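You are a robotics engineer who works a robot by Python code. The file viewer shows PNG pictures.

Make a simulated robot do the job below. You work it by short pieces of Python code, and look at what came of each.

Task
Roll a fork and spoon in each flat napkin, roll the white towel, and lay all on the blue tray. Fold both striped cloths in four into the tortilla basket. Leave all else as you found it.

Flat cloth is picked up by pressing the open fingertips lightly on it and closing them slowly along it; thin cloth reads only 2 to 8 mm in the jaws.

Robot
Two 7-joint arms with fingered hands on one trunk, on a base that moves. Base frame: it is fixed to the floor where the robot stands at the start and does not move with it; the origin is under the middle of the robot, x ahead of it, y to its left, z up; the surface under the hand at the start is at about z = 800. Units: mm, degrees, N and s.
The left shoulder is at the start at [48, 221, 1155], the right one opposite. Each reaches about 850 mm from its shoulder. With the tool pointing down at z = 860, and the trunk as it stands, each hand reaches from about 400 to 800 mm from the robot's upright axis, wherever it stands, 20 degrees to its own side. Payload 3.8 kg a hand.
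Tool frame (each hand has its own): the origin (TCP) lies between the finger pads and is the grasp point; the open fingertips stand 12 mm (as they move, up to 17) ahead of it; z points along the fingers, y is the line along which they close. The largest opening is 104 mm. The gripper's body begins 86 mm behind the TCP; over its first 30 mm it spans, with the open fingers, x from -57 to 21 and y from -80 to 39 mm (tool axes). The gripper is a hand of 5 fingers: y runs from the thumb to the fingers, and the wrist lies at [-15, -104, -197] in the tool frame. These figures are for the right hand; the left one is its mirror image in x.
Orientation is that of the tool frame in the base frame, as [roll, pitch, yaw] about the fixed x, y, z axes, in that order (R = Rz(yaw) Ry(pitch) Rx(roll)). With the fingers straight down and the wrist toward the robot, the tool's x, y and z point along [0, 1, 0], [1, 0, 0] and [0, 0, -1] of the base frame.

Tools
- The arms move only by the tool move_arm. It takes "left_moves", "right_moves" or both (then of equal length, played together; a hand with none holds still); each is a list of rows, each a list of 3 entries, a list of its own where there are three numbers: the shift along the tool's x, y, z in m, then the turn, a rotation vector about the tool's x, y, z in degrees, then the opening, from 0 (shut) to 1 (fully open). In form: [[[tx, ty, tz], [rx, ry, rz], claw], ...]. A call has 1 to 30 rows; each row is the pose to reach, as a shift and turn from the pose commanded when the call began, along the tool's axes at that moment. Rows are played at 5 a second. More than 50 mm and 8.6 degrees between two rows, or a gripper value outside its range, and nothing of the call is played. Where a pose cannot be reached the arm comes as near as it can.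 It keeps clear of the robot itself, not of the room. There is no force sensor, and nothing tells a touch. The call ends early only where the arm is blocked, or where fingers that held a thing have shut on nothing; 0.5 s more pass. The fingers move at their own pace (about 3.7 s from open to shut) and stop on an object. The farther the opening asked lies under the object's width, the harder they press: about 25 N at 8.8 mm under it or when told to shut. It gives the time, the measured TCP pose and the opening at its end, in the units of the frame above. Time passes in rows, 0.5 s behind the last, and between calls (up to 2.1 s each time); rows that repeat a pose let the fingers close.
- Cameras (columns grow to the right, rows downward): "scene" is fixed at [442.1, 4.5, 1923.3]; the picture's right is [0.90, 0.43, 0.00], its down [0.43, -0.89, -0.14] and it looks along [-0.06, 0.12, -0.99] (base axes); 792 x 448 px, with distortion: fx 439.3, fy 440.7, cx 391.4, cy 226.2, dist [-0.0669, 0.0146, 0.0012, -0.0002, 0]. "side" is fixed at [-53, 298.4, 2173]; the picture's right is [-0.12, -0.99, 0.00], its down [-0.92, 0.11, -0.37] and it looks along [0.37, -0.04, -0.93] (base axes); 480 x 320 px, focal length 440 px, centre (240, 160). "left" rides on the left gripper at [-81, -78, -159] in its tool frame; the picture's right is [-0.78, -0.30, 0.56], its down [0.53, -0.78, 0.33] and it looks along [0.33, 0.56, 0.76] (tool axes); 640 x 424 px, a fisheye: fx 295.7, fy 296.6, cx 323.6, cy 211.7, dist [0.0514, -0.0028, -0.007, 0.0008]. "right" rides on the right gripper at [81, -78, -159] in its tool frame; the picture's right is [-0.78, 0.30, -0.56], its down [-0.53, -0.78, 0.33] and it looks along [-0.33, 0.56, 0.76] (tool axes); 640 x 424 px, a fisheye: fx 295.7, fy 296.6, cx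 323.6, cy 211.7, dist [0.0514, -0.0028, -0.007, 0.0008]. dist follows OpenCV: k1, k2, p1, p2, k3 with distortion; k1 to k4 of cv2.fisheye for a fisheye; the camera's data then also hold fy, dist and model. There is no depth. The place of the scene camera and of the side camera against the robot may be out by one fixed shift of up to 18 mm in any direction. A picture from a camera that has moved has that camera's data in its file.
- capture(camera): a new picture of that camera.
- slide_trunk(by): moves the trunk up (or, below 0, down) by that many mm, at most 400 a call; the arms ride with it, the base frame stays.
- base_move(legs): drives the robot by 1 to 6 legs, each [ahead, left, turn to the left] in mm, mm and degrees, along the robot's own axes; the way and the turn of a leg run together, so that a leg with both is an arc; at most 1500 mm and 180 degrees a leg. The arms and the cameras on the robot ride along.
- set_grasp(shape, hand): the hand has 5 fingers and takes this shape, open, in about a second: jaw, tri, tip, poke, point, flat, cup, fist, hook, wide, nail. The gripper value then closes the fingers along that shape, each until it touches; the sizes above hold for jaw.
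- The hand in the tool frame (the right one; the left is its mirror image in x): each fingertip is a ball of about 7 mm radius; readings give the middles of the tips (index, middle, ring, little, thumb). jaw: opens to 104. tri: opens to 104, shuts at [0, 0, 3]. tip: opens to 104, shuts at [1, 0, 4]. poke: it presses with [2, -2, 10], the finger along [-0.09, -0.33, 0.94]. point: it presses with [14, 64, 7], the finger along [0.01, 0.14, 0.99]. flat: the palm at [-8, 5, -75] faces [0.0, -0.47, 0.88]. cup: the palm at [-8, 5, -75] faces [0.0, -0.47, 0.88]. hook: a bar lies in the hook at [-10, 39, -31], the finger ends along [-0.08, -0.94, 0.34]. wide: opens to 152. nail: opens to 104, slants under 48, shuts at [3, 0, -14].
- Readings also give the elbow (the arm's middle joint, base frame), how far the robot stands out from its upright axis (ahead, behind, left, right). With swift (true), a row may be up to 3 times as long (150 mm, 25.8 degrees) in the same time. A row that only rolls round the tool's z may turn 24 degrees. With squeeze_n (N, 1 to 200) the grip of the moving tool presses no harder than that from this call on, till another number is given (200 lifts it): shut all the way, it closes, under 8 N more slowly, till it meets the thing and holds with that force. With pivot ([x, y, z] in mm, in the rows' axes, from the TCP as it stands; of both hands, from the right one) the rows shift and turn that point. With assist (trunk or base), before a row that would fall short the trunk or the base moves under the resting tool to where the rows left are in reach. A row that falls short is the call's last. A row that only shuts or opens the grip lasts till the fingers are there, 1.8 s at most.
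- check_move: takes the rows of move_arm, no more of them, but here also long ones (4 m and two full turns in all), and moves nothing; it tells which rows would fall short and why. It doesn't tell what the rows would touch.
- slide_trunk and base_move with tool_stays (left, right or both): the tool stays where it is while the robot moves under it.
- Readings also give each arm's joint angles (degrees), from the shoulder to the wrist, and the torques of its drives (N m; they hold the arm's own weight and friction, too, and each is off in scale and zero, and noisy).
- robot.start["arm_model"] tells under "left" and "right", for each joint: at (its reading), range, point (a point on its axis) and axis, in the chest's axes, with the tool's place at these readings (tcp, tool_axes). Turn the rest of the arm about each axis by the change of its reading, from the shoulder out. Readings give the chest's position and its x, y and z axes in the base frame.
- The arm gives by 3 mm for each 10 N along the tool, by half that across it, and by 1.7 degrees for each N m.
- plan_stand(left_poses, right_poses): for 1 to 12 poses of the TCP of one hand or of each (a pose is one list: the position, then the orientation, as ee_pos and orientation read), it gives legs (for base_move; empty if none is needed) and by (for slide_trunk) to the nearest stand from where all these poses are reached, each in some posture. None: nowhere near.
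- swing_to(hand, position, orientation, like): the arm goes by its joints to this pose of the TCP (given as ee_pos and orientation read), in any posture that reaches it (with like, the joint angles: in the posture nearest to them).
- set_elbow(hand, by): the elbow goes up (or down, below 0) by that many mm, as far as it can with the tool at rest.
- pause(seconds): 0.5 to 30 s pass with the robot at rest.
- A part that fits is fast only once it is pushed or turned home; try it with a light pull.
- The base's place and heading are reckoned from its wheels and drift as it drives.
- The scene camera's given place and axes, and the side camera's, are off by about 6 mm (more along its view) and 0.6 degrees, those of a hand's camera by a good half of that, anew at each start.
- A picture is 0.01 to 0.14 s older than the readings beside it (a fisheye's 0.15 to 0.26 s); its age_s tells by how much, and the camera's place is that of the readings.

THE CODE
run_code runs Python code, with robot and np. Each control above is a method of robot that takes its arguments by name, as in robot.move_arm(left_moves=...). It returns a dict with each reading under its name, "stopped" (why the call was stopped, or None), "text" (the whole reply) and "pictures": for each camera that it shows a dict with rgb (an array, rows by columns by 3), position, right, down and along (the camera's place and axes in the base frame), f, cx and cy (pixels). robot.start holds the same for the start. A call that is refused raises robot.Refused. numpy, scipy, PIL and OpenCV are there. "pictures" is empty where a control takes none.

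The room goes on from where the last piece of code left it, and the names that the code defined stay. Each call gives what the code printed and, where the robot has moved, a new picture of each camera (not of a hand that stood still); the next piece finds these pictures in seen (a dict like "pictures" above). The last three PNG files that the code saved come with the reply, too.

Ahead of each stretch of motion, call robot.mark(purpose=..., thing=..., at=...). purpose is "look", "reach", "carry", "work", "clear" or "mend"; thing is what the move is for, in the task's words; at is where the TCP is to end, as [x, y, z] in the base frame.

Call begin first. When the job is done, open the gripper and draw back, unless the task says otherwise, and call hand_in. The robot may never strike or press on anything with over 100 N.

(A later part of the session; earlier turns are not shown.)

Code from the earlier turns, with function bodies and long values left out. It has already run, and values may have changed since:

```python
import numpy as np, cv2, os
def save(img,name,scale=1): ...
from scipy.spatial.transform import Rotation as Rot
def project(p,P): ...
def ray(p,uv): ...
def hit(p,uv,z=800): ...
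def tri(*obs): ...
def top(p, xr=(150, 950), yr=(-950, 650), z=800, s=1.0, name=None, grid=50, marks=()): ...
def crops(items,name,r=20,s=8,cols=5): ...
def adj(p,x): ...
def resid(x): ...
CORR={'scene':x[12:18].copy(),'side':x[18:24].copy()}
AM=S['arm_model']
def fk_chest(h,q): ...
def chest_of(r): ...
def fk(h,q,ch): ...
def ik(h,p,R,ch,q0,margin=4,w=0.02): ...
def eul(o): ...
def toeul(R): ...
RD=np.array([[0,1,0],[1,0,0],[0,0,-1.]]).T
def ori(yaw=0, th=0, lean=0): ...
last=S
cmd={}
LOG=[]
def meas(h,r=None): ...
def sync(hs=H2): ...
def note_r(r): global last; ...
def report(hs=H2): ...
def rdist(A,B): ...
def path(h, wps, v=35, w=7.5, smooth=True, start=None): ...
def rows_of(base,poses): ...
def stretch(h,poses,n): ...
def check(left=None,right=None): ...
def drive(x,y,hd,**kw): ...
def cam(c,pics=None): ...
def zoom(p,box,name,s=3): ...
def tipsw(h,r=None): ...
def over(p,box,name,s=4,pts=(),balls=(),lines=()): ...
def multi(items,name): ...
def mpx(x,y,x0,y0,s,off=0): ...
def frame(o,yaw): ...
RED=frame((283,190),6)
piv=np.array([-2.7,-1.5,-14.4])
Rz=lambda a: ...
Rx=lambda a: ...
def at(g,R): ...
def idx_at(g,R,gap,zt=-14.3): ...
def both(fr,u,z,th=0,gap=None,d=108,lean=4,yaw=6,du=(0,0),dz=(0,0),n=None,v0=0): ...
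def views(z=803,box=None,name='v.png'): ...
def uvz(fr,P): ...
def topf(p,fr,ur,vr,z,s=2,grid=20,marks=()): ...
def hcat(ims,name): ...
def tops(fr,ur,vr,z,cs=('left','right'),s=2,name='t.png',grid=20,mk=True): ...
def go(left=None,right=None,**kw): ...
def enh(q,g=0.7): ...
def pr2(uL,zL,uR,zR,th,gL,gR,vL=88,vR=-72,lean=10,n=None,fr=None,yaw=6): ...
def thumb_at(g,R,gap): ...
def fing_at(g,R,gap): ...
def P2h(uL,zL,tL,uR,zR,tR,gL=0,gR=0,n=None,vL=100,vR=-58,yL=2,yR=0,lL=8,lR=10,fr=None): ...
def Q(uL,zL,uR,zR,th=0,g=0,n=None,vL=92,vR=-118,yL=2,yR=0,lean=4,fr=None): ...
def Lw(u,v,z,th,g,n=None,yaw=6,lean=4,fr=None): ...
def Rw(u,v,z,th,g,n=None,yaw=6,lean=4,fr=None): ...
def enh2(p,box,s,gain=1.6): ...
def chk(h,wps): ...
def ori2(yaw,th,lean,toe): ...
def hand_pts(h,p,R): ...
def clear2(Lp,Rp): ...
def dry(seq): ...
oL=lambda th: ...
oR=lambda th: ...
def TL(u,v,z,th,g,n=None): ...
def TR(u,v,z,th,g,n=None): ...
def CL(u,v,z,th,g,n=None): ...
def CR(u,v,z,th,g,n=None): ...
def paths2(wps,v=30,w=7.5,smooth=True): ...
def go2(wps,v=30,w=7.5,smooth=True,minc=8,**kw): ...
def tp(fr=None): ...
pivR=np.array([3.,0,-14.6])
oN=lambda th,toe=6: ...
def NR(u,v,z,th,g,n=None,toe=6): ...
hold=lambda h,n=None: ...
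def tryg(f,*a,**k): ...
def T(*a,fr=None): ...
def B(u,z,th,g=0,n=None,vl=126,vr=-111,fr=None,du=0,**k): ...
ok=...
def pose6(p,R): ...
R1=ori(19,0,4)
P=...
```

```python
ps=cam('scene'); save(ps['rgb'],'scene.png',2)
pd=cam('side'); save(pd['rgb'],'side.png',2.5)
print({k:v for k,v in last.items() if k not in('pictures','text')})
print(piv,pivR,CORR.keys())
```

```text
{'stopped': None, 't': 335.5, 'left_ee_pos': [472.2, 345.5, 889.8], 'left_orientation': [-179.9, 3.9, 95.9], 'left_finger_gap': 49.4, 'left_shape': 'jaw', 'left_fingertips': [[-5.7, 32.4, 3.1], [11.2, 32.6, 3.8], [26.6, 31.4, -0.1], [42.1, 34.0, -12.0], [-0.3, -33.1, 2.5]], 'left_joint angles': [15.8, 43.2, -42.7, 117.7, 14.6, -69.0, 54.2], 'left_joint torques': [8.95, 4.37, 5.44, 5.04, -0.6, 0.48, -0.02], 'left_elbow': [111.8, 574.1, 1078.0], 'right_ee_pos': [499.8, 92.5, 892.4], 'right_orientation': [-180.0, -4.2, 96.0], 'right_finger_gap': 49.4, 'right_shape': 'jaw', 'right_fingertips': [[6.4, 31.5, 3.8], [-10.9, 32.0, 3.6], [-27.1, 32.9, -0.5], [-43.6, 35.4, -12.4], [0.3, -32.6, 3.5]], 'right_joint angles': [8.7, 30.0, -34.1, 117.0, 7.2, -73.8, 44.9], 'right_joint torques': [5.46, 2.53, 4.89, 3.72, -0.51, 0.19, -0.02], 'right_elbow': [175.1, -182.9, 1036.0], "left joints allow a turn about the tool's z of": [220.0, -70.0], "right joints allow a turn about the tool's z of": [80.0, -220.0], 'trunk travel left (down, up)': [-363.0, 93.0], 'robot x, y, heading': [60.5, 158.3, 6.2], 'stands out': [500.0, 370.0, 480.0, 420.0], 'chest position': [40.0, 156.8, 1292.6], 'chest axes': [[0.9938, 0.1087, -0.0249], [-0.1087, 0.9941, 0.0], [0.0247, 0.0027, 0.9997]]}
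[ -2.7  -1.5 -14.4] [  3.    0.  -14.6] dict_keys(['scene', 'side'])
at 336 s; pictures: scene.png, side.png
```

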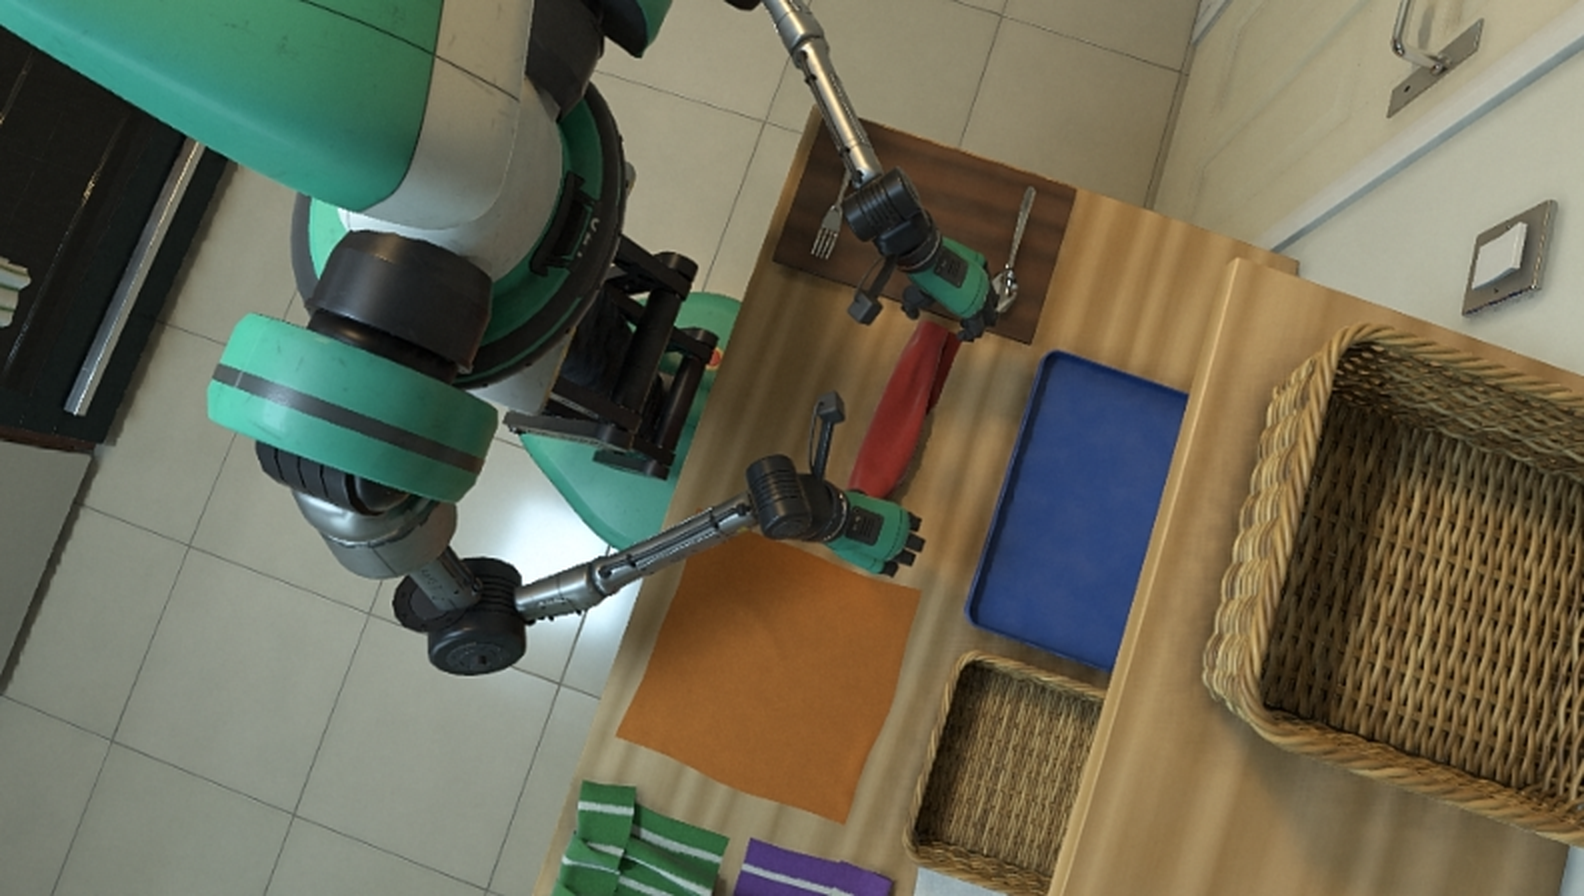

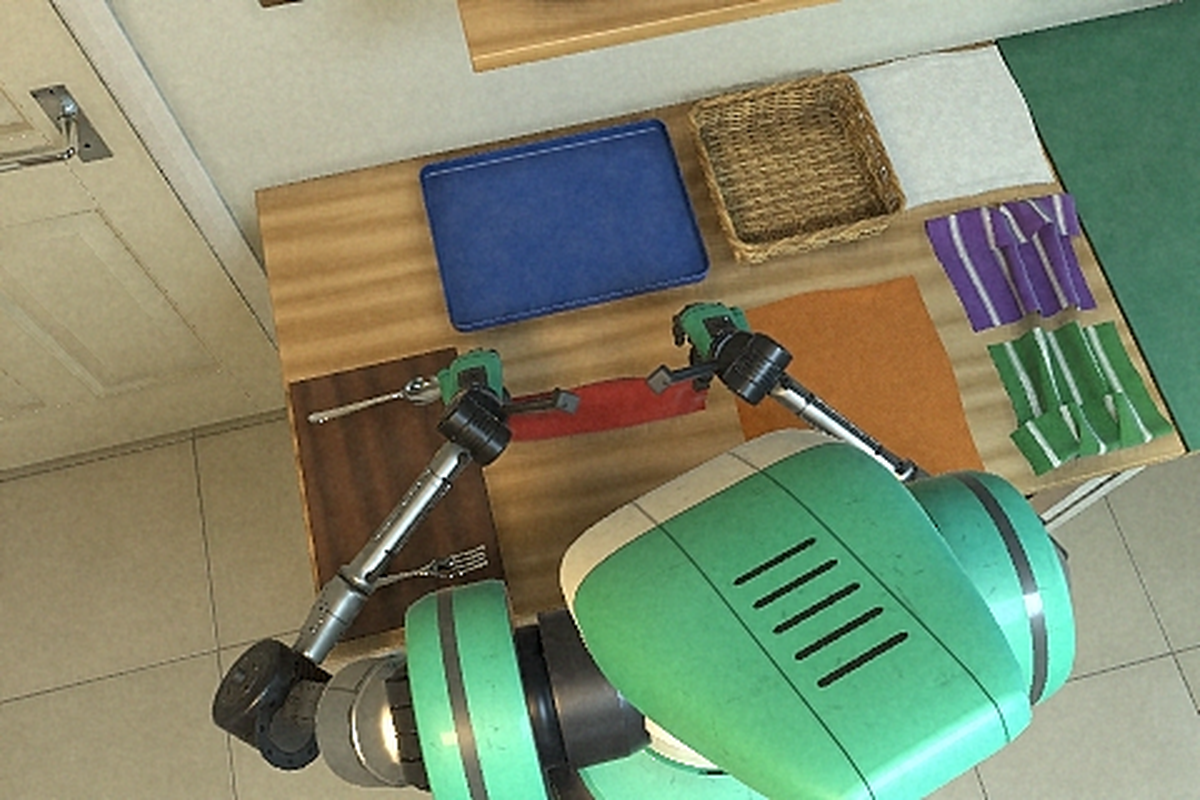

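```python
def ang(R):
    # yaw, theta, lean of ori()
    M=R@RD.T; y,p,r=Rot.from_matrix(M).as_euler('ZYX',degrees=True); return np.array([y,-p,-r]).round(1)
tprev=-1
for r in LOG:
    if r['t']==tprev: continue
    tprev=r['t']
    if r['t']<110 or r['t']>270:
        pl,Rl=meas('left',r); pr,Rr=meas('right',r)
        print(r['t'],r['left_shape'],uvz(RED,pl).round(0),ang(Rl),r['left_finger_gap'],'|',r['right_shape'],uvz(RED,pr).round(0),ang(Rr),r['right_finger_gap'],r['robot x, y, heading'],r['trunk travel left (down, up)'][0])
```

```text
2.1 jaw [-21. 459. 943.] [ 6.5 -0.5 -0. ] 103.7 | jaw [ 168.   62. 1035.] [ 5.9 -0.3 -0.1] 103.7 [-39.2, 150.2, 6.1] -233.0
4.8 jaw [195. 285. 880.] [ 7.2 -0.  -0.2] 41.4 | jaw [  73. -156.  945.] [ 5.8 -0.3 -0.1] 69.2 [-39.2, 150.1, 6.0] -233.0
6.1 jaw [197. 281. 815.] [ 7.1 -0.   0.3] 26.6 | jaw [  72. -156.  945.] [ 5.8 -0.3 -0.1] 69.2 [-39.3, 150.1, 6.1] -233.0
8.3 jaw [198. 281. 817.] [ 7.2 -0.   0.3] 5.3 | jaw [  74. -156.  945.] [ 5.8 -0.3 -0.1] 69.2 [-39.2, 150.1, 6.0] -233.0
9.8 jaw [198. 281. 896.] [ 7.6 -0.1  0.2] 0.0 | jaw [  73. -156. 1025.] [ 5.9 -0.3 -0. ] 69.2 [-39.3, 150.1, 6.0] -313.0
13.7 jaw [197. 303. 822.] [ 7.3 -0.   0.1] 26.6 | jaw [  74. -156. 1025.] [ 5.8 -0.2  0.1] 69.2 [-39.2, 150.1, 6.0] -313.0
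17.5 jaw [201. 278. 825.] [11.   0.2  8. ] 7.2 | jaw [  73. -156. 1025.] [ 5.8 -0.2  0.1] 69.2 [-39.2, 150.1, 6.0] -313.0
18.7 jaw [201. 278. 849.] [11.   0.1  8. ] 0.0 | jaw [  73. -156. 1025.] [ 5.8 -0.2  0.1] 69.2 [-39.2, 150.1, 6.0] -312.0
19.6 nail [201. 278. 849.] [11.   0.1  8.1] 95.8 | jaw [  74. -156. 1025.] [ 5.8 -0.2  0.1] 69.2 [-39.2, 150.1, 6.0] -312.0
22.6 nail [201. 275. 831.] [10.2  0.1 -0.2] 23.9 | jaw [  74. -156. 1025.] [ 5.8 -0.2  0.1] 69.2 [-39.2, 150.1, 6.0] -312.0
23.8 nail [205. 265. 804.] [10.2  0.1 -0.2] 19.0 | jaw [  74. -156. 1025.] [ 5.8 -0.2  0.1] 69.2 [-39.2, 150.1, 6.0] -312.0
26.7 nail [205. 265. 803.] [10.2  0.1 -0.2] 0.0 | jaw [  74. -156. 1025.] [ 5.8 -0.2  0.1] 69.2 [-39.2, 150.1, 6.0] -312.0
27.8 nail [206. 266. 829.] [10.2  0.2 -0.2] 0.0 | jaw [  73. -156. 1025.] [ 5.8 -0.2  0.1] 69.2 [-39.2, 150.1, 6.0] -312.0
31.7 nail [ 90. -20. 813.] [28.6 -4.3 10. ] 0.0 | jaw [  73. -156. 1025.] [ 5.8 -0.3  0.1] 69.2 [-39.2, 150.1, 6.0] -312.0
34.1 nail [ 89. -20. 798.] [31.1 -4.4  9.9] 21.7 | jaw [  73. -156. 1025.] [ 5.8 -0.2  0.1] 69.2 [-39.2, 150.1, 6.0] -312.0
37.0 nail [115. 271. 830.] [ 4.9 -0.1 -0. ] 19.8 | jaw [  74. -156. 1025.] [ 5.8 -0.2  0.1] 69.2 [-39.2, 150.1, 6.0] -312.0
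41.4 nail [ 96. -18. 810.] [19.9  0.2  9.8] 0.0 | jaw [  73. -156. 1025.] [ 5.8 -0.2  0.1] 69.2 [-39.2, 150.1, 6.0] -312.0
42.8 nail [ 94. -17. 814.] [-4.  -0.2  9.8] 0.0 | jaw [  74. -156. 1025.] [ 5.8 -0.3  0.1] 69.2 [-39.2, 150.1, 6.0] -312.0
45.3 nail [ 90. -10. 799.] [4.  7.2 7.9] 45.6 | jaw [  73. -156. 1025.] [ 5.8 -0.2  0.1] 69.2 [-39.2, 150.1, 6.0] -312.0
48.5 nail [114. 299. 821.] [19.8 -0.   4. ] 21.7 | jaw [  73. -156. 1025.] [ 5.8 -0.2  0.1] 69.2 [-39.2, 150.1, 6.0] -312.0
51.8 nail [114. 296. 799.] [19.8 -0.   3.9] 5.3 | jaw [  73. -156. 1025.] [ 5.8 -0.2  0.1] 69.2 [-39.2, 150.1, 6.0] -312.0
53.0 nail [114. 294. 831.] [19.9 -0.  10.1] 2.7 | jaw [  73. -156. 1025.] [ 5.8 -0.2  0.1] 69.2 [-39.2, 150.1, 6.0] -312.0
56.4 nail [ 82.   6. 801.] [12.6  0.5  5.2] 3.0 | jaw [  73. -156. 1025.] [ 5.8 -0.2  0.1] 69.2 [-39.2, 150.1, 6.0] -312.0
59.1 nail [ 78.   7. 830.] [12.7  0.1  5.1] 24.3 | jaw [  73. -156. 1025.] [ 5.8 -0.3  0.1] 69.2 [-39.2, 150.1, 6.0] -312.0
61.1 nail [ 29. 115. 865.] [6.1 2.1 3.9] 24.3 | jaw [  30. -115.  865.] [ 6.1  2.2 -4. ] 59.3 [-39.2, 150.1, 6.0] -312.0
62.0 jaw [ 30. 115. 864.] [6.1 2.1 3.9] 99.2 | jaw [  30. -115.  866.] [ 6.2  2.1 -3.9] 59.3 [-39.2, 150.1, 6.0] -312.0
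65.1 jaw [ 26. 111. 826.] [6.1 2.1 3.9] 29.3 | jaw [  27. -108.  828.] [ 5.5  1.6 -3.8] 30.4 [-39.2, 150.1, 6.0] -312.0
65.5 jaw [ 26. 111. 826.] [6.1 2.1 3.9] 29.6 | jaw [  27. -109.  827.] [ 5.6  1.6 -3.8] 31.5 [-39.2, 150.1, 6.0] -312.0
68.2 jaw [ 26. 111. 826.] [6.1 2.1 3.9] 29.6 | jaw [ 120. -356.  960.] [ 6.3  2.4 -4.1] 31.5 [-39.2, 150.1, 6.0] -312.0
72.7 jaw [ 26. 110. 826.] [6.1 2.1 3.9] 29.6 | jaw [  85. -310.  950.] [ 5.9  2.  -3.9] 31.5 [-39.2, 150.1, 6.0] -312.0
75.5 jaw [ 24. 106. 813.] [6.1 2.1 3.9] 29.6 | jaw [  24. -106.  814.] [ 6.2  1.9 -4.2] 31.5 [-39.2, 150.1, 6.0] -312.0
76.1 jaw [ 24. 106. 811.] [6.1 2.1 3.9] 30.0 | jaw [  24. -106.  813.] [ 6.3  1.9 -4.2] 31.5 [-39.2, 150.1, 6.0] -312.0
78.7 jaw [ 38. 106. 809.] [6.  2.2 3.9] 4.2 | jaw [  38. -106.  811.] [ 6.3  2.  -4.2] 8.4 [-39.2, 150.1, 6.0] -312.0
81.6 jaw [128. 107. 832.] [  5.9 -29.8   4. ] 1.9 | jaw [ 128. -107.  832.] [  6.1 -29.8  -4.2] 3.8 [-39.2, 150.1, 6.0] -312.0
85.8 jaw [150. 108. 874.] [  6.  -10.1   3.8] 33.8 | jaw [ 150. -109.  875.] [ 6.1 -9.9 -4.2] 32.7 [-39.2, 150.1, 6.0] -312.0
88.0 jaw [110.  -3. 812.] [6.2 3.  2.9] 44.1 | jaw [ 125. -246.  874.] [25.   0.3 -4. ] 32.7 [-39.2, 150.1, 6.0] -312.0
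91.2 jaw [126.  -3. 811.] [6.2 3.1 2.8] 9.1 | jaw [ 125. -246.  874.] [25.   0.3 -4. ] 32.7 [-39.2, 150.1, 6.0] -312.0
94.9 jaw [176.  -4. 846.] [  5.7 -44.2   3.1] 4.6 | jaw [ 125. -246.  874.] [25.   0.2 -4.1] 32.7 [-39.2, 150.1, 6.0] -312.0
99.4 jaw [200.  -3. 871.] [  6.2 -14.9   2.9] 41.4 | jaw [ 125. -246.  875.] [25.   0.2 -4. ] 32.7 [-39.2, 150.1, 6.0] -312.0
102.0 jaw [200.  -3. 872.] [  6.2 -14.9   2.9] 41.8 | jaw [ 226. -245.  876.] [25.   0.3 -4. ] 32.7 [60.5, 158.3, 6.2] -312.0
103.4 jaw [178. 100. 862.] [ 5.9 -8.   4. ] 31.5 | jaw [ 226. -246.  875.] [25.   0.3 -4.1] 32.7 [60.5, 158.3, 6.2] -312.0
106.9 jaw [189.  98. 814.] [ 5.8 -4.1  3.9] 0.0 | jaw [ 226. -245.  875.] [25.   0.3 -4. ] 32.7 [60.5, 158.3, 6.2] -312.0
109.3 jaw [221.  98. 842.] [  5.7 -46.    4.3] 0.0 | jaw [ 226. -245.  875.] [25.   0.3 -4. ] 32.7 [60.5, 158.3, 6.2] -312.0
276.8 jaw [159. 130. 822.] [-14.    0.2  13.9] 0.0 | nail [148.  10. 796.] [12.1  3.3 -9.8] 43.7 [60.5, 158.3, 6.2] -363.0
280.9 jaw [159. 130. 822.] [-14.    0.2  13.9] 0.0 | nail [155.  10. 795.] [12.1  3.5 -9.9] 8.4 [60.5, 158.3, 6.2] -363.0
282.4 jaw [163. 131. 846.] [-14.    0.2  13.9] 0.0 | nail [162.   9. 823.] [ 12.   -0.3 -10.2] 2.7 [60.5, 158.3, 6.2] -363.0
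284.3 jaw [132. 131. 816.] [-14.1   6.1  12.1] 0.0 | nail [137.  10. 803.] [12.   3.6 -9.9] 0.0 [60.5, 158.3, 6.2] -363.0
288.8 jaw [201. 127. 873.] [-14.    2.2  13.3] 46.0 | nail [191. -61. 878.] [12.   1.8 -9.9] 59.7 [60.5, 158.3, 6.2] -363.0
289.7 jaw [201. 126. 873.] [-14.    2.2  13.3] 46.0 | jaw [191. -61. 877.] [12.   1.8 -9.9] 96.1 [60.5, 158.3, 6.2] -363.0
297.1 jaw [251. 117. 810.] [5.9 2.  4. ] 32.7 | jaw [ 259. -100.  813.] [ 5.9  2.1 -4.2] 32.3 [60.5, 158.3, 6.2] -363.0
300.6 jaw [249. 118. 810.] [5.9 4.1 3.8] 5.3 | jaw [259. -99. 812.] [ 6.   3.7 -4.3] 21.3 [60.5, 158.3, 6.2] -363.0
302.3 jaw [236. 119. 852.] [5.9 4.1 3.8] 3.8 | jaw [ 244. -102.  853.] [ 6.   3.8 -4.2] 8.7 [60.5, 158.3, 6.2] -363.0
304.9 jaw [148. 120. 913.] [5.9 8.  3.7] 3.8 | jaw [ 148. -104.  920.] [ 6.2  8.  -4.4] 6.1 [60.5, 158.3, 6.2] -363.0
306.6 jaw [124. 120. 928.] [5.9 8.  3.7] 3.8 | jaw [ 120. -105.  940.] [ 6.2  7.9 -4.4] 6.1 [60.5, 158.3, 6.2] -363.0
309.5 jaw [ 27. 121. 822.] [5.8 8.2 4. ] 3.8 | jaw [  16. -105.  825.] [ 6.3  8.  -4. ] 6.1 [60.5, 158.3, 6.2] -363.0
313.0 jaw [100. 127. 867.] [6.  2.1 3.8] 57.8 | jaw [  97. -112.  870.] [ 6.2  2.1 -4.3] 52.4 [60.5, 158.3, 6.2] -363.0
314.4 jaw [104. 124. 810.] [6.  1.  4.1] 61.9 | jaw [ 109. -109.  813.] [ 6.1  1.4 -4.1] 64.2 [60.5, 158.3, 6.2] -363.0
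319.1 jaw [ 95. 125. 810.] [5.9 3.5 3.8] 12.5 | jaw [ 101. -109.  813.] [ 6.1  3.6 -4. ] 26.2 [60.5, 158.3, 6.2] -363.0
320.6 jaw [ 95. 125. 811.] [5.9 3.6 3.8] 8.7 | jaw [ 100. -109.  813.] [ 6.   3.6 -4. ] 23.6 [60.5, 158.3, 6.2] -363.0
322.3 jaw [ 99. 127. 838.] [5.9 3.6 3.8] 8.4 | jaw [ 102. -111.  840.] [ 6.1  3.7 -4. ] 12.5 [60.5, 158.3, 6.2] -363.0
325.3 jaw [250. 127. 890.] [ 6.  13.8  4. ] 8.4 | jaw [ 250. -111.  892.] [ 6.1 14.3 -4. ] 6.8 [60.5, 158.3, 6.2] -363.0
329.4 jaw [191. 126. 834.] [6.  7.9 4.1] 8.0 | jaw [ 192. -111.  836.] [ 6.1  7.9 -4. ] 6.8 [60.5, 158.3, 6.2] -363.0
332.5 jaw [205. 127. 817.] [  5.9 -27.9   3.8] 7.6 | jaw [ 201. -112.  823.] [  6.2 -28.1  -4.5] 3.8 [60.5, 158.3, 6.2] -363.0
335.5 jaw [204. 135. 890.] [ 5.9 -0.1  3.9] 49.4 | jaw [ 205. -120.  892.] [ 6.  -0.  -4.2] 49.4 [60.5, 158.3, 6.2] -363.0
at 336 s; pictures: none, as the robot has not moved
```

```python
seen_t=set()
for r in LOG:
    k=round(r['trunk travel left (down, up)'][0]/10)
    if k not in seen_t:
        seen_t.add(k); print(r['trunk travel left (down, up)'],r['robot x, y, heading'],r['chest position'],r['chest axes'])
print(np.array(AM['left']['range']).T)
def chest_at(u,v,dz=0,hd=6.2):
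    # chest for base at RED(u,v), trunk dz from now
    b=RED(u,v,0); c=np.array(last['chest position']); x0,y0,h0=last['robot x, y, heading']
    Rz=Rot.from_euler('z',hd-h0,degrees=True).as_matrix()
    return (b+Rz@(c-np.array([x0,y0,0]))+[0,0,dz], Rz@np.array(last['chest axes']).T)
def simpath(h,wps,ch,q0=None,start=None,v=60,w=12):
    P=path(h,wps,v=v,w=w,smooth=False,start=start); q=np.array(q0 if q0 is not None else last[h+'_joint angles'],float)
    rg=np.array(AM[h]['range']); worst=0; mm=1e9; out=[]
    for p,R,g in P:
        q,e=ik(h,p,R,ch,q); worst=max(worst,e); m=np.min(np.minimum(q-rg[:,0],rg[:,1]-q)); mm=min(mm,m); out.append((q.round(0),round(e,1)))
    return worst,mm,out
ch=chest_at(-224.6,-8.3); print(ch, fk('left',np.array(last['left_joint angles']),ch)[0])
for vb in (-200,-233,-270,-326):
  for dz in (0,-50,-100):
    ch=chest_at(-224.6,vb,dz); st=[cmd['left'][0]+RED(0,vb+8.3,dz)-RED(0,0,0),cmd['left'][1],50]
    res=[]; q=None
    for wp in [(RED(280,283,805),ori(10,0,0),20),(RED(82,-340,805),ori(6,4,8),20),(RED(36,298,800),ori(19,0,4),20),(RED(82,-320,805),ori(19,0,5),20)]:
        wv,mm,o=simpath('left',[wp],ch,q,st); q=o[-1][0]; st=list(wp); res.append((round(wv,1),round(mm)))
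    print(vb,dz,res)
```

```text
[-233.0, 224.0] [-39.2, 150.2, 6.1] [-30.0, 150.4, 1160.4] [[0.9854, 0.108, -0.1317], [-0.1091, 0.994, -0.0011], [0.1308, 0.0155, 0.9913]]
[-313.0, 144.0] [-39.3, 150.1, 6.0] [-51.6, 146.6, 1241.1] [[0.9925, 0.1087, -0.0562], [-0.1088, 0.9941, 0.0001], [0.0558, 0.0061, 0.9984]]
[-363.0, 94.0] [60.5, 158.3, 6.2] [38.9, 156.8, 1292.2] [[0.9938, 0.1087, -0.0244], [-0.1087, 0.9941, -0.0001], [0.0243, 0.0028, 0.9997]]
[[ -66.  -23. -147.    2. -164. -115. -172.]
 [ 170.  147.  147.  144.  164.  115.  172.]]
(array([  39.99796855,  156.76837542, 1292.6       ]), array([[ 0.9938, -0.1087,  0.0247],
       [ 0.1087,  0.9941,  0.0027],
       [-0.0249,  0.    ,  0.9997]])) [471.75878411 345.43854788 889.55906413]
-200 0 [(np.float64(0.0), 30), (np.float64(0.0), 21), (np.float64(0.0), 7), (np.float64(0.0), 17)]
-200 -50 [(np.float64(0.0), 29), (np.float64(0.0), 24), (np.float64(0.0), 8), (np.float64(0.0), 8)]
-200 -100 [(np.float64(0.0), 28), (np.float64(0.0), 17), (np.float64(20.8), 4), (np.float64(21.0), 4)]
-233 0 [(np.float64(0.0), 29), (np.float64(0.0), 25), (np.float64(0.0), 4), (np.float64(0.0), 4)]
-233 -50 [(np.float64(0.0), 28), (np.float64(0.0), 23), (np.float64(0.1), 4), (np.float64(0.0), 8)]
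-233 -100 [(np.float64(0.0), 27), (np.float64(0.0), 15), (np.float64(18.5), 4), (np.float64(18.2), 4)]
-270 0 [(np.float64(0.0), 29), (np.float64(0.0), 28), (np.float64(0.0), 4), (np.float64(0.0), 4)]
-270 -50 [(np.float64(0.0), 28), (np.float64(0.0), 21), (np.float64(0.2), 4), (np.float64(0.1), 8)]
-270 -100 [(np.float64(0.0), 27), (np.float64(0.0), 13), (np.float64(17.2), 4), (np.float64(18.1), 4)]
-326 0 [(np.float64(0.1), 19), (np.float64(0.0), 27), (np.float64(0.1), 4), (np.float64(0.0), 4)]
-326 -50 [(np.float64(0.0), 28), (np.float64(0.0), 18), (np.float64(0.0), 4), (np.float64(0.0), 9)]
-326 -100 [(np.float64(0.0), 27), (np.float64(0.0), 10), (np.float64(14.6), 4), (np.float64(15.9), 4)]
at 336 s; pictures: none, as the robot has not moved
```

```python
for vb,dz in ((-326,0),(-326,-40),(-290,0)):
    ch=chest_at(-224.6,vb,dz); st=[cmd['left'][0]+RED(0,vb+8.3,dz)-RED(0,0,0),cmd['left'][1],50]; q=None
    print(vb,dz)
    for wp in [(RED(82,-340,805),ori(6,4,8),20),(RED(130,-100,880),ori(15,0,8),20),(RED(100,200,880),ori(19,0,4),20),(RED(36,298,800),ori(19,0,4),20),(RED(100,200,880),ori(19,0,8),20),(RED(130,-100,880),ori(15,0,8),20),(RED(82,-320,805),ori(19,0,5),20)]:
        wv,mm,o=simpath('left',[wp],ch,q,st); q=o[-1][0]; st=list(wp); print('  ',round(wv,1),round(mm),q)
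pl=cam('left'); save(pl['rgb'],'l.png',2)
hcat([topf(cam('scene'),RED,(-60,340),(150,450),808,2.2),topf(cam('side'),RED,(-60,340),(150,450),808,2.2)],'t.png')
```

```text
-326 0
   0.0 25 [  2.  24. -61. 112. -23. -67.  73.]
   0.0 14 [ -3.  68. -35. 130.  12. -56.  77.]
   0.0 15 [ 10. 105. -62. 105.  -8.  -7. 117.]
   0.1 4 [  83.   95. -143.   78.   36.   14.   64.]
   0.1 27 [ 24. 103. -75. 102.  22.  -1.  87.]
   0.0 14 [ 35.  76. -77. 130.  11. -54.  92.]
   0.0 15 [ 29.  28. -86. 111.  -8. -86. 101.]
-326 -40
   0.0 22 [  4.  25. -61. 119. -21. -74.  71.]
   0.0 8 [ -3.  72. -30. 136.  18. -60.  77.]
   0.0 9 [ 11. 112. -61. 110.   5.  -5. 108.]
   0.0 34 [  58.  101. -113.   85.   17.   11.   82.]
   0.0 37 [ 16. 110. -65. 107.  14.   0. 100.]
   0.0 8 [ 19.  78. -54. 136.  18. -58.  85.]
   0.0 9 [ 19.  27. -74. 118. -12. -90.  89.]
-290 0
   0.0 25 [  5.  18. -64. 108. -25. -70.  74.]
   0.0 13 [ -0.  59. -39. 131.   8. -63.  74.]
   0.0 13 [  4. 106. -57. 111.  -6. -13. 117.]
   9.7 4 [  89.  100. -143.   90.  -74.   -2.  168.]
   0.2 4 [  7. 105. -60. 109. -21.  -8. 134.]
   0.0 13 [  4.  62. -43. 131.   9. -63.  78.]
   0.0 16 [  9.  17. -67. 106. -23. -83.  83.]
at 336 s; pictures: l.png, t.png
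```

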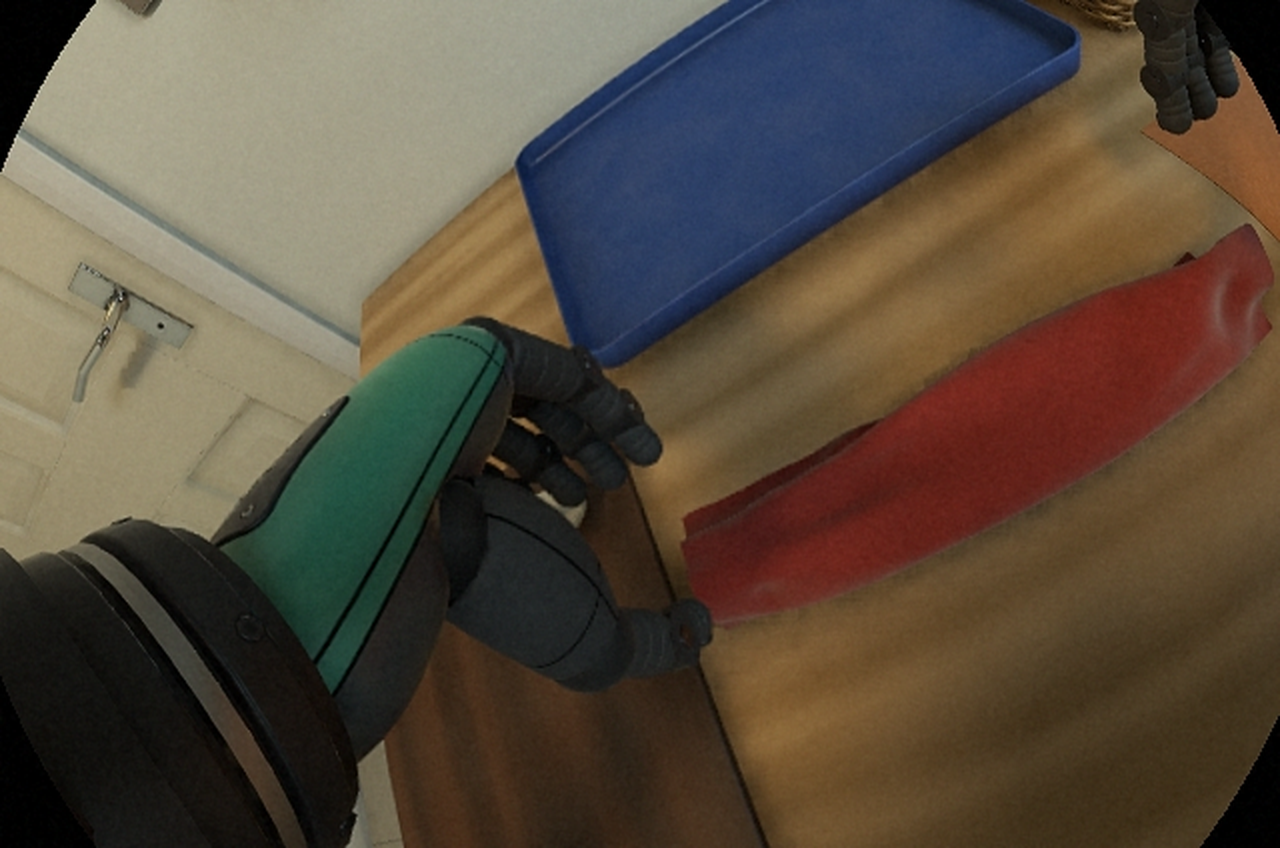

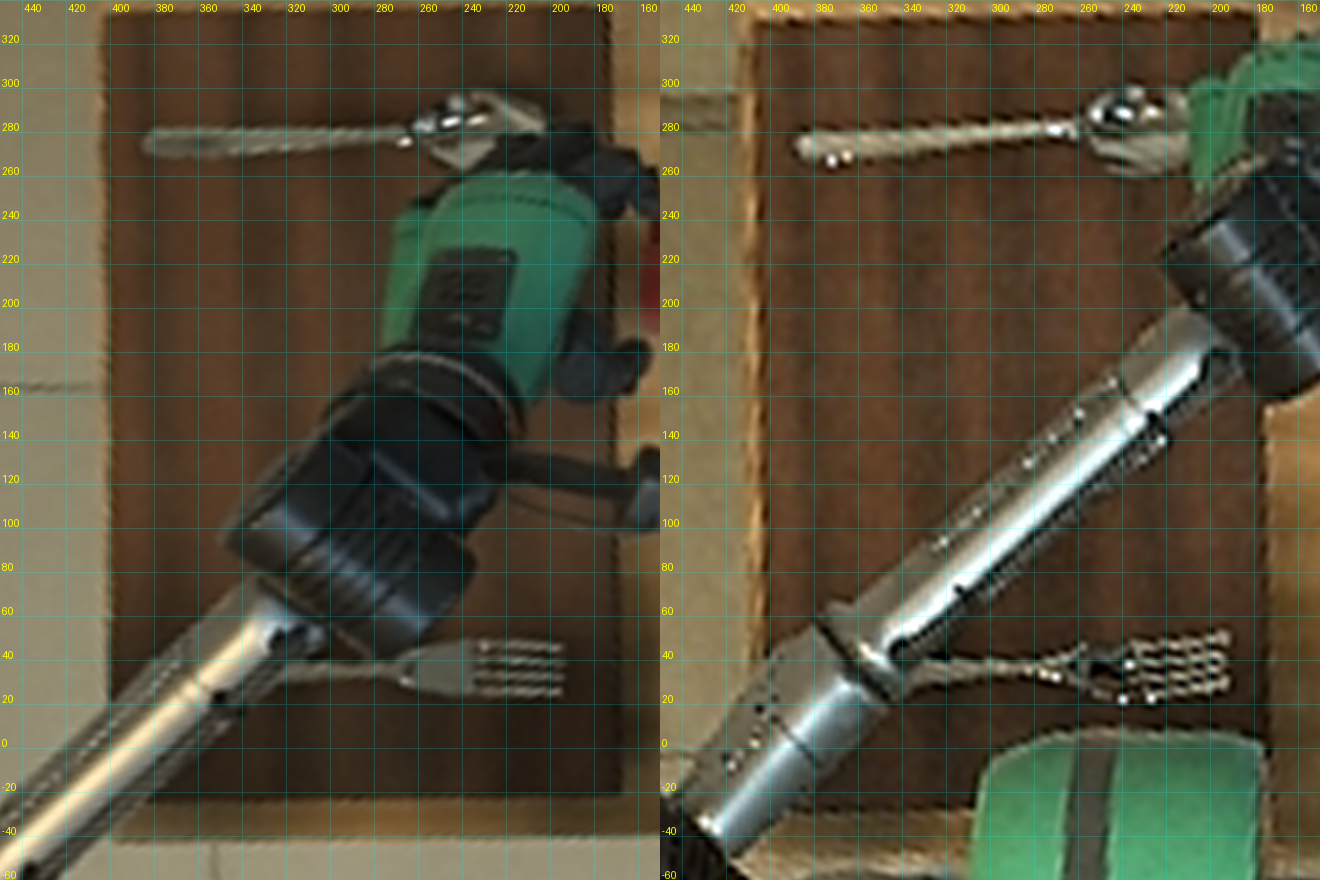

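```python
for ub,vb,dz in ((-310,-326,0),(-324,-300,0),(-310,-270,0),(-324,-326,-50)):
    ch=chest_at(ub,vb,dz); st=[cmd['left'][0]+RED(ub+224.6,vb+8.3,dz)-RED(0,0,0),cmd['left'][1],50]; q=None
    print(ub,vb,dz)
    for wp in [(RED(82,-340,805),ori(6,4,8),20),(RED(100,-100,880),ori(15,0,8),20),(RED(70,200,880),ori(19,0,4),20),(RED(36,298,800),ori(19,0,4),20),(RED(70,200,880),ori(19,0,8),20),(RED(100,-100,880),ori(15,0,8),20),(RED(82,-320,805),ori(19,0,5),20),(RED(20,-205,810),ori(6,2,4),20),(RED(110,-205,830),ori(6,-34,4),20)]:
        wv,mm,o=simpath('left',[wp],ch,q,st); q=o[-1][0]; st=list(wp); print('  ',round(wv,1),round(mm),q)
```

```text
-310 -326 0
   0.0 29 [ 12.  20. -57. 101. -13. -63.  67.]
   0.0 23 [  5.  58. -35. 121.  18. -58.  65.]
   0.0 24 [-17. 101. -30.  98.  39.  -7.  73.]
   23.6 4 [-62.  99.   0.  77.  67.  10.  47.]
   0.3 4 [-39. 114. -22.  95.  98.  10.  29.]
   29.9 4 [-62. 143.   5. 120. 160.  37.  -9.]
   180.1 4 [-62. 143.  16. 126. 160.  27.  -7.]
   152.0 4 [-62. 143.   7. 130. 160.  34. -20.]
   100.7 4 [-62. 143.  23. 113.  75. -20.  83.]
-324 -300 0
   0.0 30 [ 15.  15. -58.  96. -14. -64.  68.]
   0.0 25 [  8.  51. -36. 119.  16. -62.  63.]
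   0.0 25 [-12.  96. -29. 100.  45. -15.  63.]
   0.1 47 [-19.  73. -13.  72. 102. -17. -19.]
   0.1 43 [-11.  96. -31.  98.  59. -10.  52.]
   0.0 25 [ 11.  54. -40. 119.  17. -62.  66.]
   0.0 28 [ 18.  13. -60.  94. -13. -77.  77.]
   0.0 27 [  9.  42. -59. 117.  -8. -64.  72.]
   0.0 29 [ 36.  23. -50.  81.  40. -86.  41.]
-310 -270 0
   0.0 29 [ 15.  11. -61.  94. -17. -66.  70.]
   0.0 23 [  8.  48. -39. 121.  11. -66.  65.]
   0.0 22 [ -9.  98. -34. 107.  27. -18.  82.]
   0.3 40 [-26.  82. -18.  82.  91.  -7.   3.]
   0.4 39 [ -5.  98. -39. 105.  32. -12.  80.]
   0.0 22 [ 14.  52. -46. 121.  13. -65.  71.]
   0.0 27 [ 21.  10. -65.  92. -14. -79.  81.]
   0.0 27 [ 13.  39. -66. 117. -11. -69.  77.]
   0.0 29 [ 36.  22. -54.  83.  40. -86.  46.]
-324 -326 -50
   0.0 28 [ 16.  21. -56. 107.  -8. -70.  64.]
   0.0 19 [  7.  58. -29. 125.  25. -65.  61.]
   0.0 20 [-17. 112. -31. 101.  51.  -5.  70.]
   0.0 10 [-56. 106.  -8.  75.  48.  15.  72.]
   0.0 27 [-22. 114. -30.  99.  56.   3.  70.]
   0.0 19 [ 11.  61. -34. 125.  26. -64.  64.]
   0.0 21 [ 20.  19. -59. 106.  -8. -83.  75.]
   0.0 17 [ 10.  50. -55. 127.  -1. -68.  71.]
   0.0 24 [ 38.  29. -48.  89.  45. -91.  42.]
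at 336 s; pictures: none, as the robot has not moved
```

```python
for ub,vb,dz in ((-300,-200,0),(-300,-160,0),(-280,-130,0)):
    ch=chest_at(ub,vb,dz); st=[RED(270,283,860)+RED(ub+224.6,vb+8.3,dz)-RED(0,0,0),ori(10,0,0),50]; q=None
    print(ub,vb,dz)
    for wp in [(RED(82,-340,805),ori(6,4,8),20),(RED(100,-100,880),ori(15,0,8),20),(RED(70,200,880),ori(19,0,4),20),(RED(36,298,800),ori(19,0,4),20),(RED(70,200,880),ori(19,0,8),20),(RED(100,-100,880),ori(15,0,8),20),(RED(82,-320,805),ori(19,0,5),20)]:
        wv,mm,o=simpath('left',[wp],ch,q,st); q=o[-1][0]; st=list(wp); print('  ',round(wv,1),round(mm),q)
for r in LOG:
    if 19<r['t']<60: print(r['t'],r['left_finger_gap'],r['left_fingertips'][0],r['left_fingertips'][1],r['left_fingertips'][4],r['left_joint angles'])
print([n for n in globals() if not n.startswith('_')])
```

```text
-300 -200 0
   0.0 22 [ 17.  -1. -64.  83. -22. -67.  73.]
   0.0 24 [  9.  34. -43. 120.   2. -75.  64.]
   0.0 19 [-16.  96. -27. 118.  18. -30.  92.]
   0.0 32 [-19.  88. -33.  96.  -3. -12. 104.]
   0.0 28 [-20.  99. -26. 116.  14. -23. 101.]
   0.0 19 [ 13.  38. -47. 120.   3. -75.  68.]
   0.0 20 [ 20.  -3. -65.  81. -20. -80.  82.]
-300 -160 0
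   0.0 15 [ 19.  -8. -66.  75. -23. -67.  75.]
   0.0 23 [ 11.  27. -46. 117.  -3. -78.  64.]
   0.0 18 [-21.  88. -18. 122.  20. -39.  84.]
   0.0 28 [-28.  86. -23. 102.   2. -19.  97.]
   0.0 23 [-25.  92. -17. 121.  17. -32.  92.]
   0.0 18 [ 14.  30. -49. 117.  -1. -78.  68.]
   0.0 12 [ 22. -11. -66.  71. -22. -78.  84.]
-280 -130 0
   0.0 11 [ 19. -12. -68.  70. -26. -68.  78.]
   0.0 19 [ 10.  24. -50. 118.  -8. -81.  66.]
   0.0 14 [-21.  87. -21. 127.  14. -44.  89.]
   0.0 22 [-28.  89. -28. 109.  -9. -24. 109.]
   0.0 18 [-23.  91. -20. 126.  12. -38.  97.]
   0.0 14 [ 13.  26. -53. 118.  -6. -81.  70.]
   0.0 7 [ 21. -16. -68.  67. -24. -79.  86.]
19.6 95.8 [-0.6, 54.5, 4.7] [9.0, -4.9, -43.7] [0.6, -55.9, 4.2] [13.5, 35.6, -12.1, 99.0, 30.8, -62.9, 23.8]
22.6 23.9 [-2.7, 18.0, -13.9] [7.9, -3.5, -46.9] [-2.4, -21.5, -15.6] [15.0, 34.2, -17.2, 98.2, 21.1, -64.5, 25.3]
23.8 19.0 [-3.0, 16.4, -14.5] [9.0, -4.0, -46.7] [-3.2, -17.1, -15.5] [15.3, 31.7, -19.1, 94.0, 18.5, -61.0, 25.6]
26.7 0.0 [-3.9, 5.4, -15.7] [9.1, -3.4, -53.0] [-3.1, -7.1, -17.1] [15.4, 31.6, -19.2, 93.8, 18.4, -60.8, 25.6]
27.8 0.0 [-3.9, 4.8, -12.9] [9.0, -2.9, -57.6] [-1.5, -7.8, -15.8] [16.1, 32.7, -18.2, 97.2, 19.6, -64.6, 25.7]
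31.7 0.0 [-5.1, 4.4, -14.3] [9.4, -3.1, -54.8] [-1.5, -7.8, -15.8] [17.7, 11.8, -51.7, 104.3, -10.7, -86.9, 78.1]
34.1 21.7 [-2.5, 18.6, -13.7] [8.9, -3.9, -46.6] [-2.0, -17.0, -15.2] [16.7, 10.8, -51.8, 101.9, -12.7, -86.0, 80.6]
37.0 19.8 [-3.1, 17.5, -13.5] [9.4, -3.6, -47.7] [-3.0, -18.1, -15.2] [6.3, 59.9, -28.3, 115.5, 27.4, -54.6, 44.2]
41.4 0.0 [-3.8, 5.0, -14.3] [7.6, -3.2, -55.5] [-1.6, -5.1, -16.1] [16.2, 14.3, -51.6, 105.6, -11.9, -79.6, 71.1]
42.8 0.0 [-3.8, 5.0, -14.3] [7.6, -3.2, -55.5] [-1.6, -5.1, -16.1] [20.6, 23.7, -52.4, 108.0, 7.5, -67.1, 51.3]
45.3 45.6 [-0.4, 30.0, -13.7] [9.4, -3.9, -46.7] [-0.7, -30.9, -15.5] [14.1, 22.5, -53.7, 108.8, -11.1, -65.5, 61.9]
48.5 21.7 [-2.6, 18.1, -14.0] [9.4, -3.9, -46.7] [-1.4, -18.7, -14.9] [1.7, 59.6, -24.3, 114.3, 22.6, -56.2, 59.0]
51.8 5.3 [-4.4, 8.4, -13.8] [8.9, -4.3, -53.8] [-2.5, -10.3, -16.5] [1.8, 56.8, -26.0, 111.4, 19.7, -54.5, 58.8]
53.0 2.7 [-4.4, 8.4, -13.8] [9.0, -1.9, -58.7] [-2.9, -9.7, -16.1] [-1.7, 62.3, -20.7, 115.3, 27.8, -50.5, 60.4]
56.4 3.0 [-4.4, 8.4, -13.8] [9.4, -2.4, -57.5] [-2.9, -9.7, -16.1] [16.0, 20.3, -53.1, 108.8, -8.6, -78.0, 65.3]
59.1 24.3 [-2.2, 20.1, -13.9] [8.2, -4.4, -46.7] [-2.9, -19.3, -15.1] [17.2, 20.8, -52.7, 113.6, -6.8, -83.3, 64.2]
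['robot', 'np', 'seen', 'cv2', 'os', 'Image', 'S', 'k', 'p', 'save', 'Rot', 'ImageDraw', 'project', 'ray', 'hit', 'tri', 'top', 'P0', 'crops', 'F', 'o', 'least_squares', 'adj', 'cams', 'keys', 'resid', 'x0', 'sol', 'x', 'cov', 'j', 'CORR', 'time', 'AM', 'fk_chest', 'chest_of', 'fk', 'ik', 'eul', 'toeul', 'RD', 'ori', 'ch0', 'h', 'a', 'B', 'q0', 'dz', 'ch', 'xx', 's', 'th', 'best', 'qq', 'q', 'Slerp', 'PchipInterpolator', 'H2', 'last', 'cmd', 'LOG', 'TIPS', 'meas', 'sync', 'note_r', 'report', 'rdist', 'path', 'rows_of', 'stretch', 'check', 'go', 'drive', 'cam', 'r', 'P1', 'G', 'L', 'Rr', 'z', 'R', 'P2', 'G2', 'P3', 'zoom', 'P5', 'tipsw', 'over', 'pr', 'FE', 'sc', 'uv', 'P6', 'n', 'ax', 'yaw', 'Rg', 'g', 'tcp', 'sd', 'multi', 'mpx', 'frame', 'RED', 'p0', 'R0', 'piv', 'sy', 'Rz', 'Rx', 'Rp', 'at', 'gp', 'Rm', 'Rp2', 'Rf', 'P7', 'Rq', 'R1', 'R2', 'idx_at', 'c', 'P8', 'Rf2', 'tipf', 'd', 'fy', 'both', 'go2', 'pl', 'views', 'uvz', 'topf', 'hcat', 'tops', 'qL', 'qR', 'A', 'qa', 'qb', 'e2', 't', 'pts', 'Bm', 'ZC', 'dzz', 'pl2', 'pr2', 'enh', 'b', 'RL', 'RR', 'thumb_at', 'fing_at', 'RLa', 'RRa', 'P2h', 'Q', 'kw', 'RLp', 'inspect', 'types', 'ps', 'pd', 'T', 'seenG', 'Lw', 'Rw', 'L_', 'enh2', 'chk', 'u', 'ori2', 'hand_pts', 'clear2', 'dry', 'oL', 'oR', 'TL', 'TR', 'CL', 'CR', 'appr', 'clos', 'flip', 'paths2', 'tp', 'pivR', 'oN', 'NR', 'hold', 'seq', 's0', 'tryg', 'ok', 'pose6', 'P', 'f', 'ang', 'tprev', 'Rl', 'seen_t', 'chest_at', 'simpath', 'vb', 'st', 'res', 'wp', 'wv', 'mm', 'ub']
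at 336 s; pictures: none, as the robot has not moved
```

```python
gS=RED(279.5,283,815); RS=ori(9,0,0)
robot.mark(purpose='reach',thing='spoon',at=[float(x) for x in at(gS,RS)])
r=robot.set_grasp(shape='nail',hand='left'); note_r(r); sync(['left']); cmd['left'][2]=104
L=path('left',[(at(RED(262,255,885),RS),RS,60,7),(at(gS+[0,0,28],RS),RS,22,6)])
Rr=path('right',[(RED(130,-440,950),ori(-8,0,-4),40,13)])
go(L,Rr,squeeze_n=8,quiet=True); report()
pl=cam('left'); over(pl,(200,100,560,380),'l.png',3.5,balls=tipsw('left')[[0,4]])
hcat([topf(pl,RED,(220,340),(180,400),812,3,20,uvz(RED,tipsw('left')[[0,4]]))],'t.png')
```

```text
left t 339.7 pos [532.9 503.7 828. ] err [ 0.5  0.1 -0.6] rot err [ 0.  -0.1  0.2] gap 24.3 
   q [19.9, 48.1, -38.9, 92.2, 26.1, -49.2, 40.5] elb [120.0, 593.9, 1100.8] 
   tq [10.69, 6.85, 6.4, 4.13, -0.44, 0.4, 0.02] 
   tips [[-2.3, 18.9, -13.9], [8.7, -4.5, -46.6], [25.2, -6.5, -55.4], [35.6, -8.1, -61.6], [-1.7, -19.9, -14.2]]
right t 339.7 pos [ 459.2 -234.7  949.8] err [ 0.9 -0.7 -0.2] rot err [ 0.4 -0.1 -0. ] gap 39.5 
   q [-45.1, 52.8, 34.8, 123.7, 46.9, -54.5, 28.8] elb [29.0, -311.0, 1161.9] 
   tq [0.82, 9.46, 8.14, 1.86, -0.42, 0.19, 0.0] 
   tips [[5.7, 26.9, 3.9], [-11.3, 27.0, 4.2], [-28.0, 28.1, 0.1], [-41.8, 29.8, -12.4], [-0.2, -28.5, 2.2]]
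at 340 s; pictures: scene, right, left, side, l.png, t.png
```

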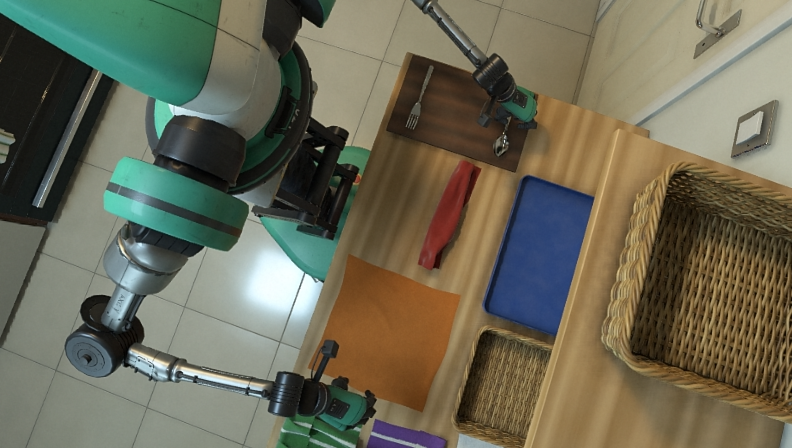

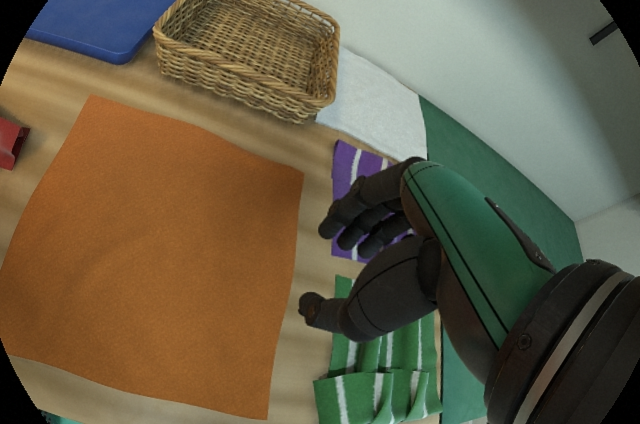

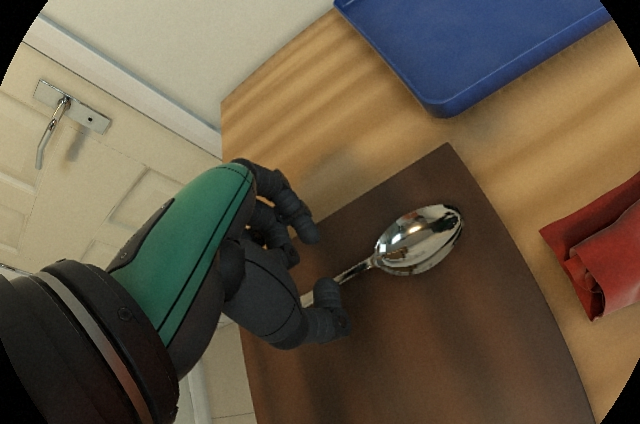

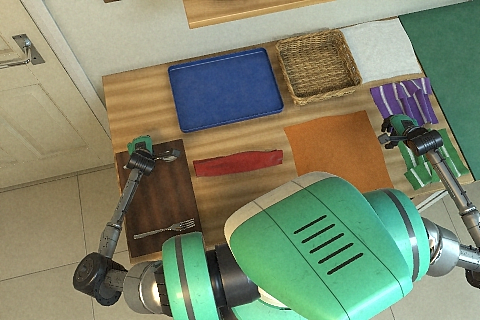

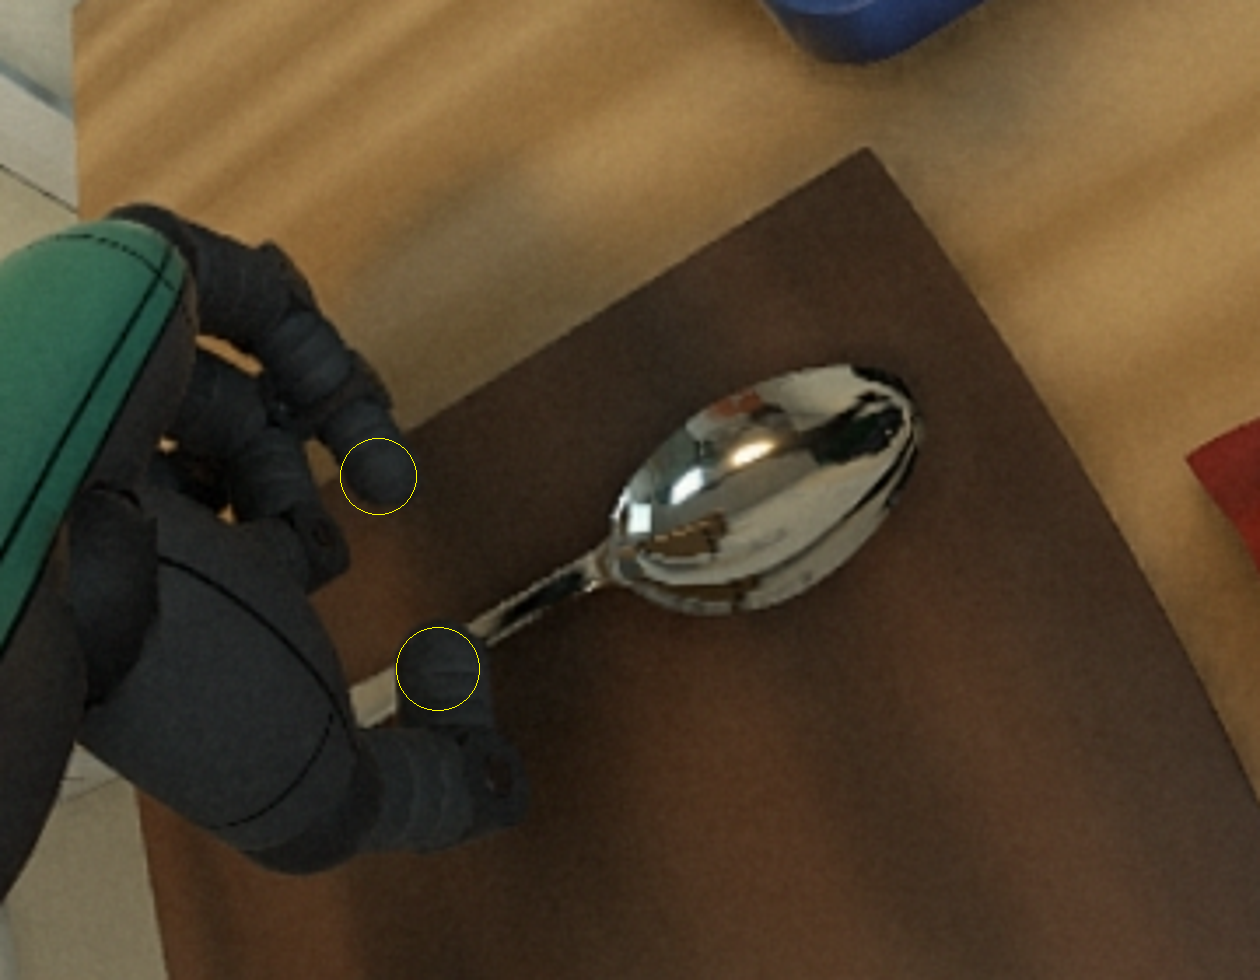

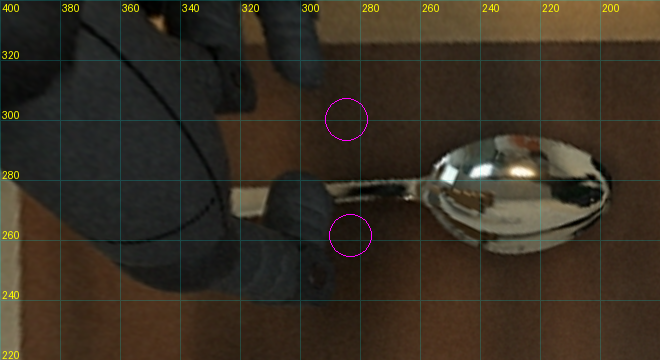

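```python
ps=cam('scene'); pd=cam('side')
multi([(ps,(480,110,540,170),10),(pd,(140,135,200,175),10)],'m.png')
for z in (806,810,814,818): print(z,uvz(RED,hit(pl,(372.3,261.7),z)).round(1),uvz(RED,hit(pl,(463,218),z)).round(1))
```

```text
806 [278.6 262.1 806. ] [275.3 195.9 806. ]
810 [277.  260.7 810. ] [273.8 196.  810. ]
814 [275.4 259.3 814. ] [272.3 196.1 814. ]
818 [273.9 257.9 818. ] [270.8 196.2 818. ]
at 340 s; pictures: m.png
```

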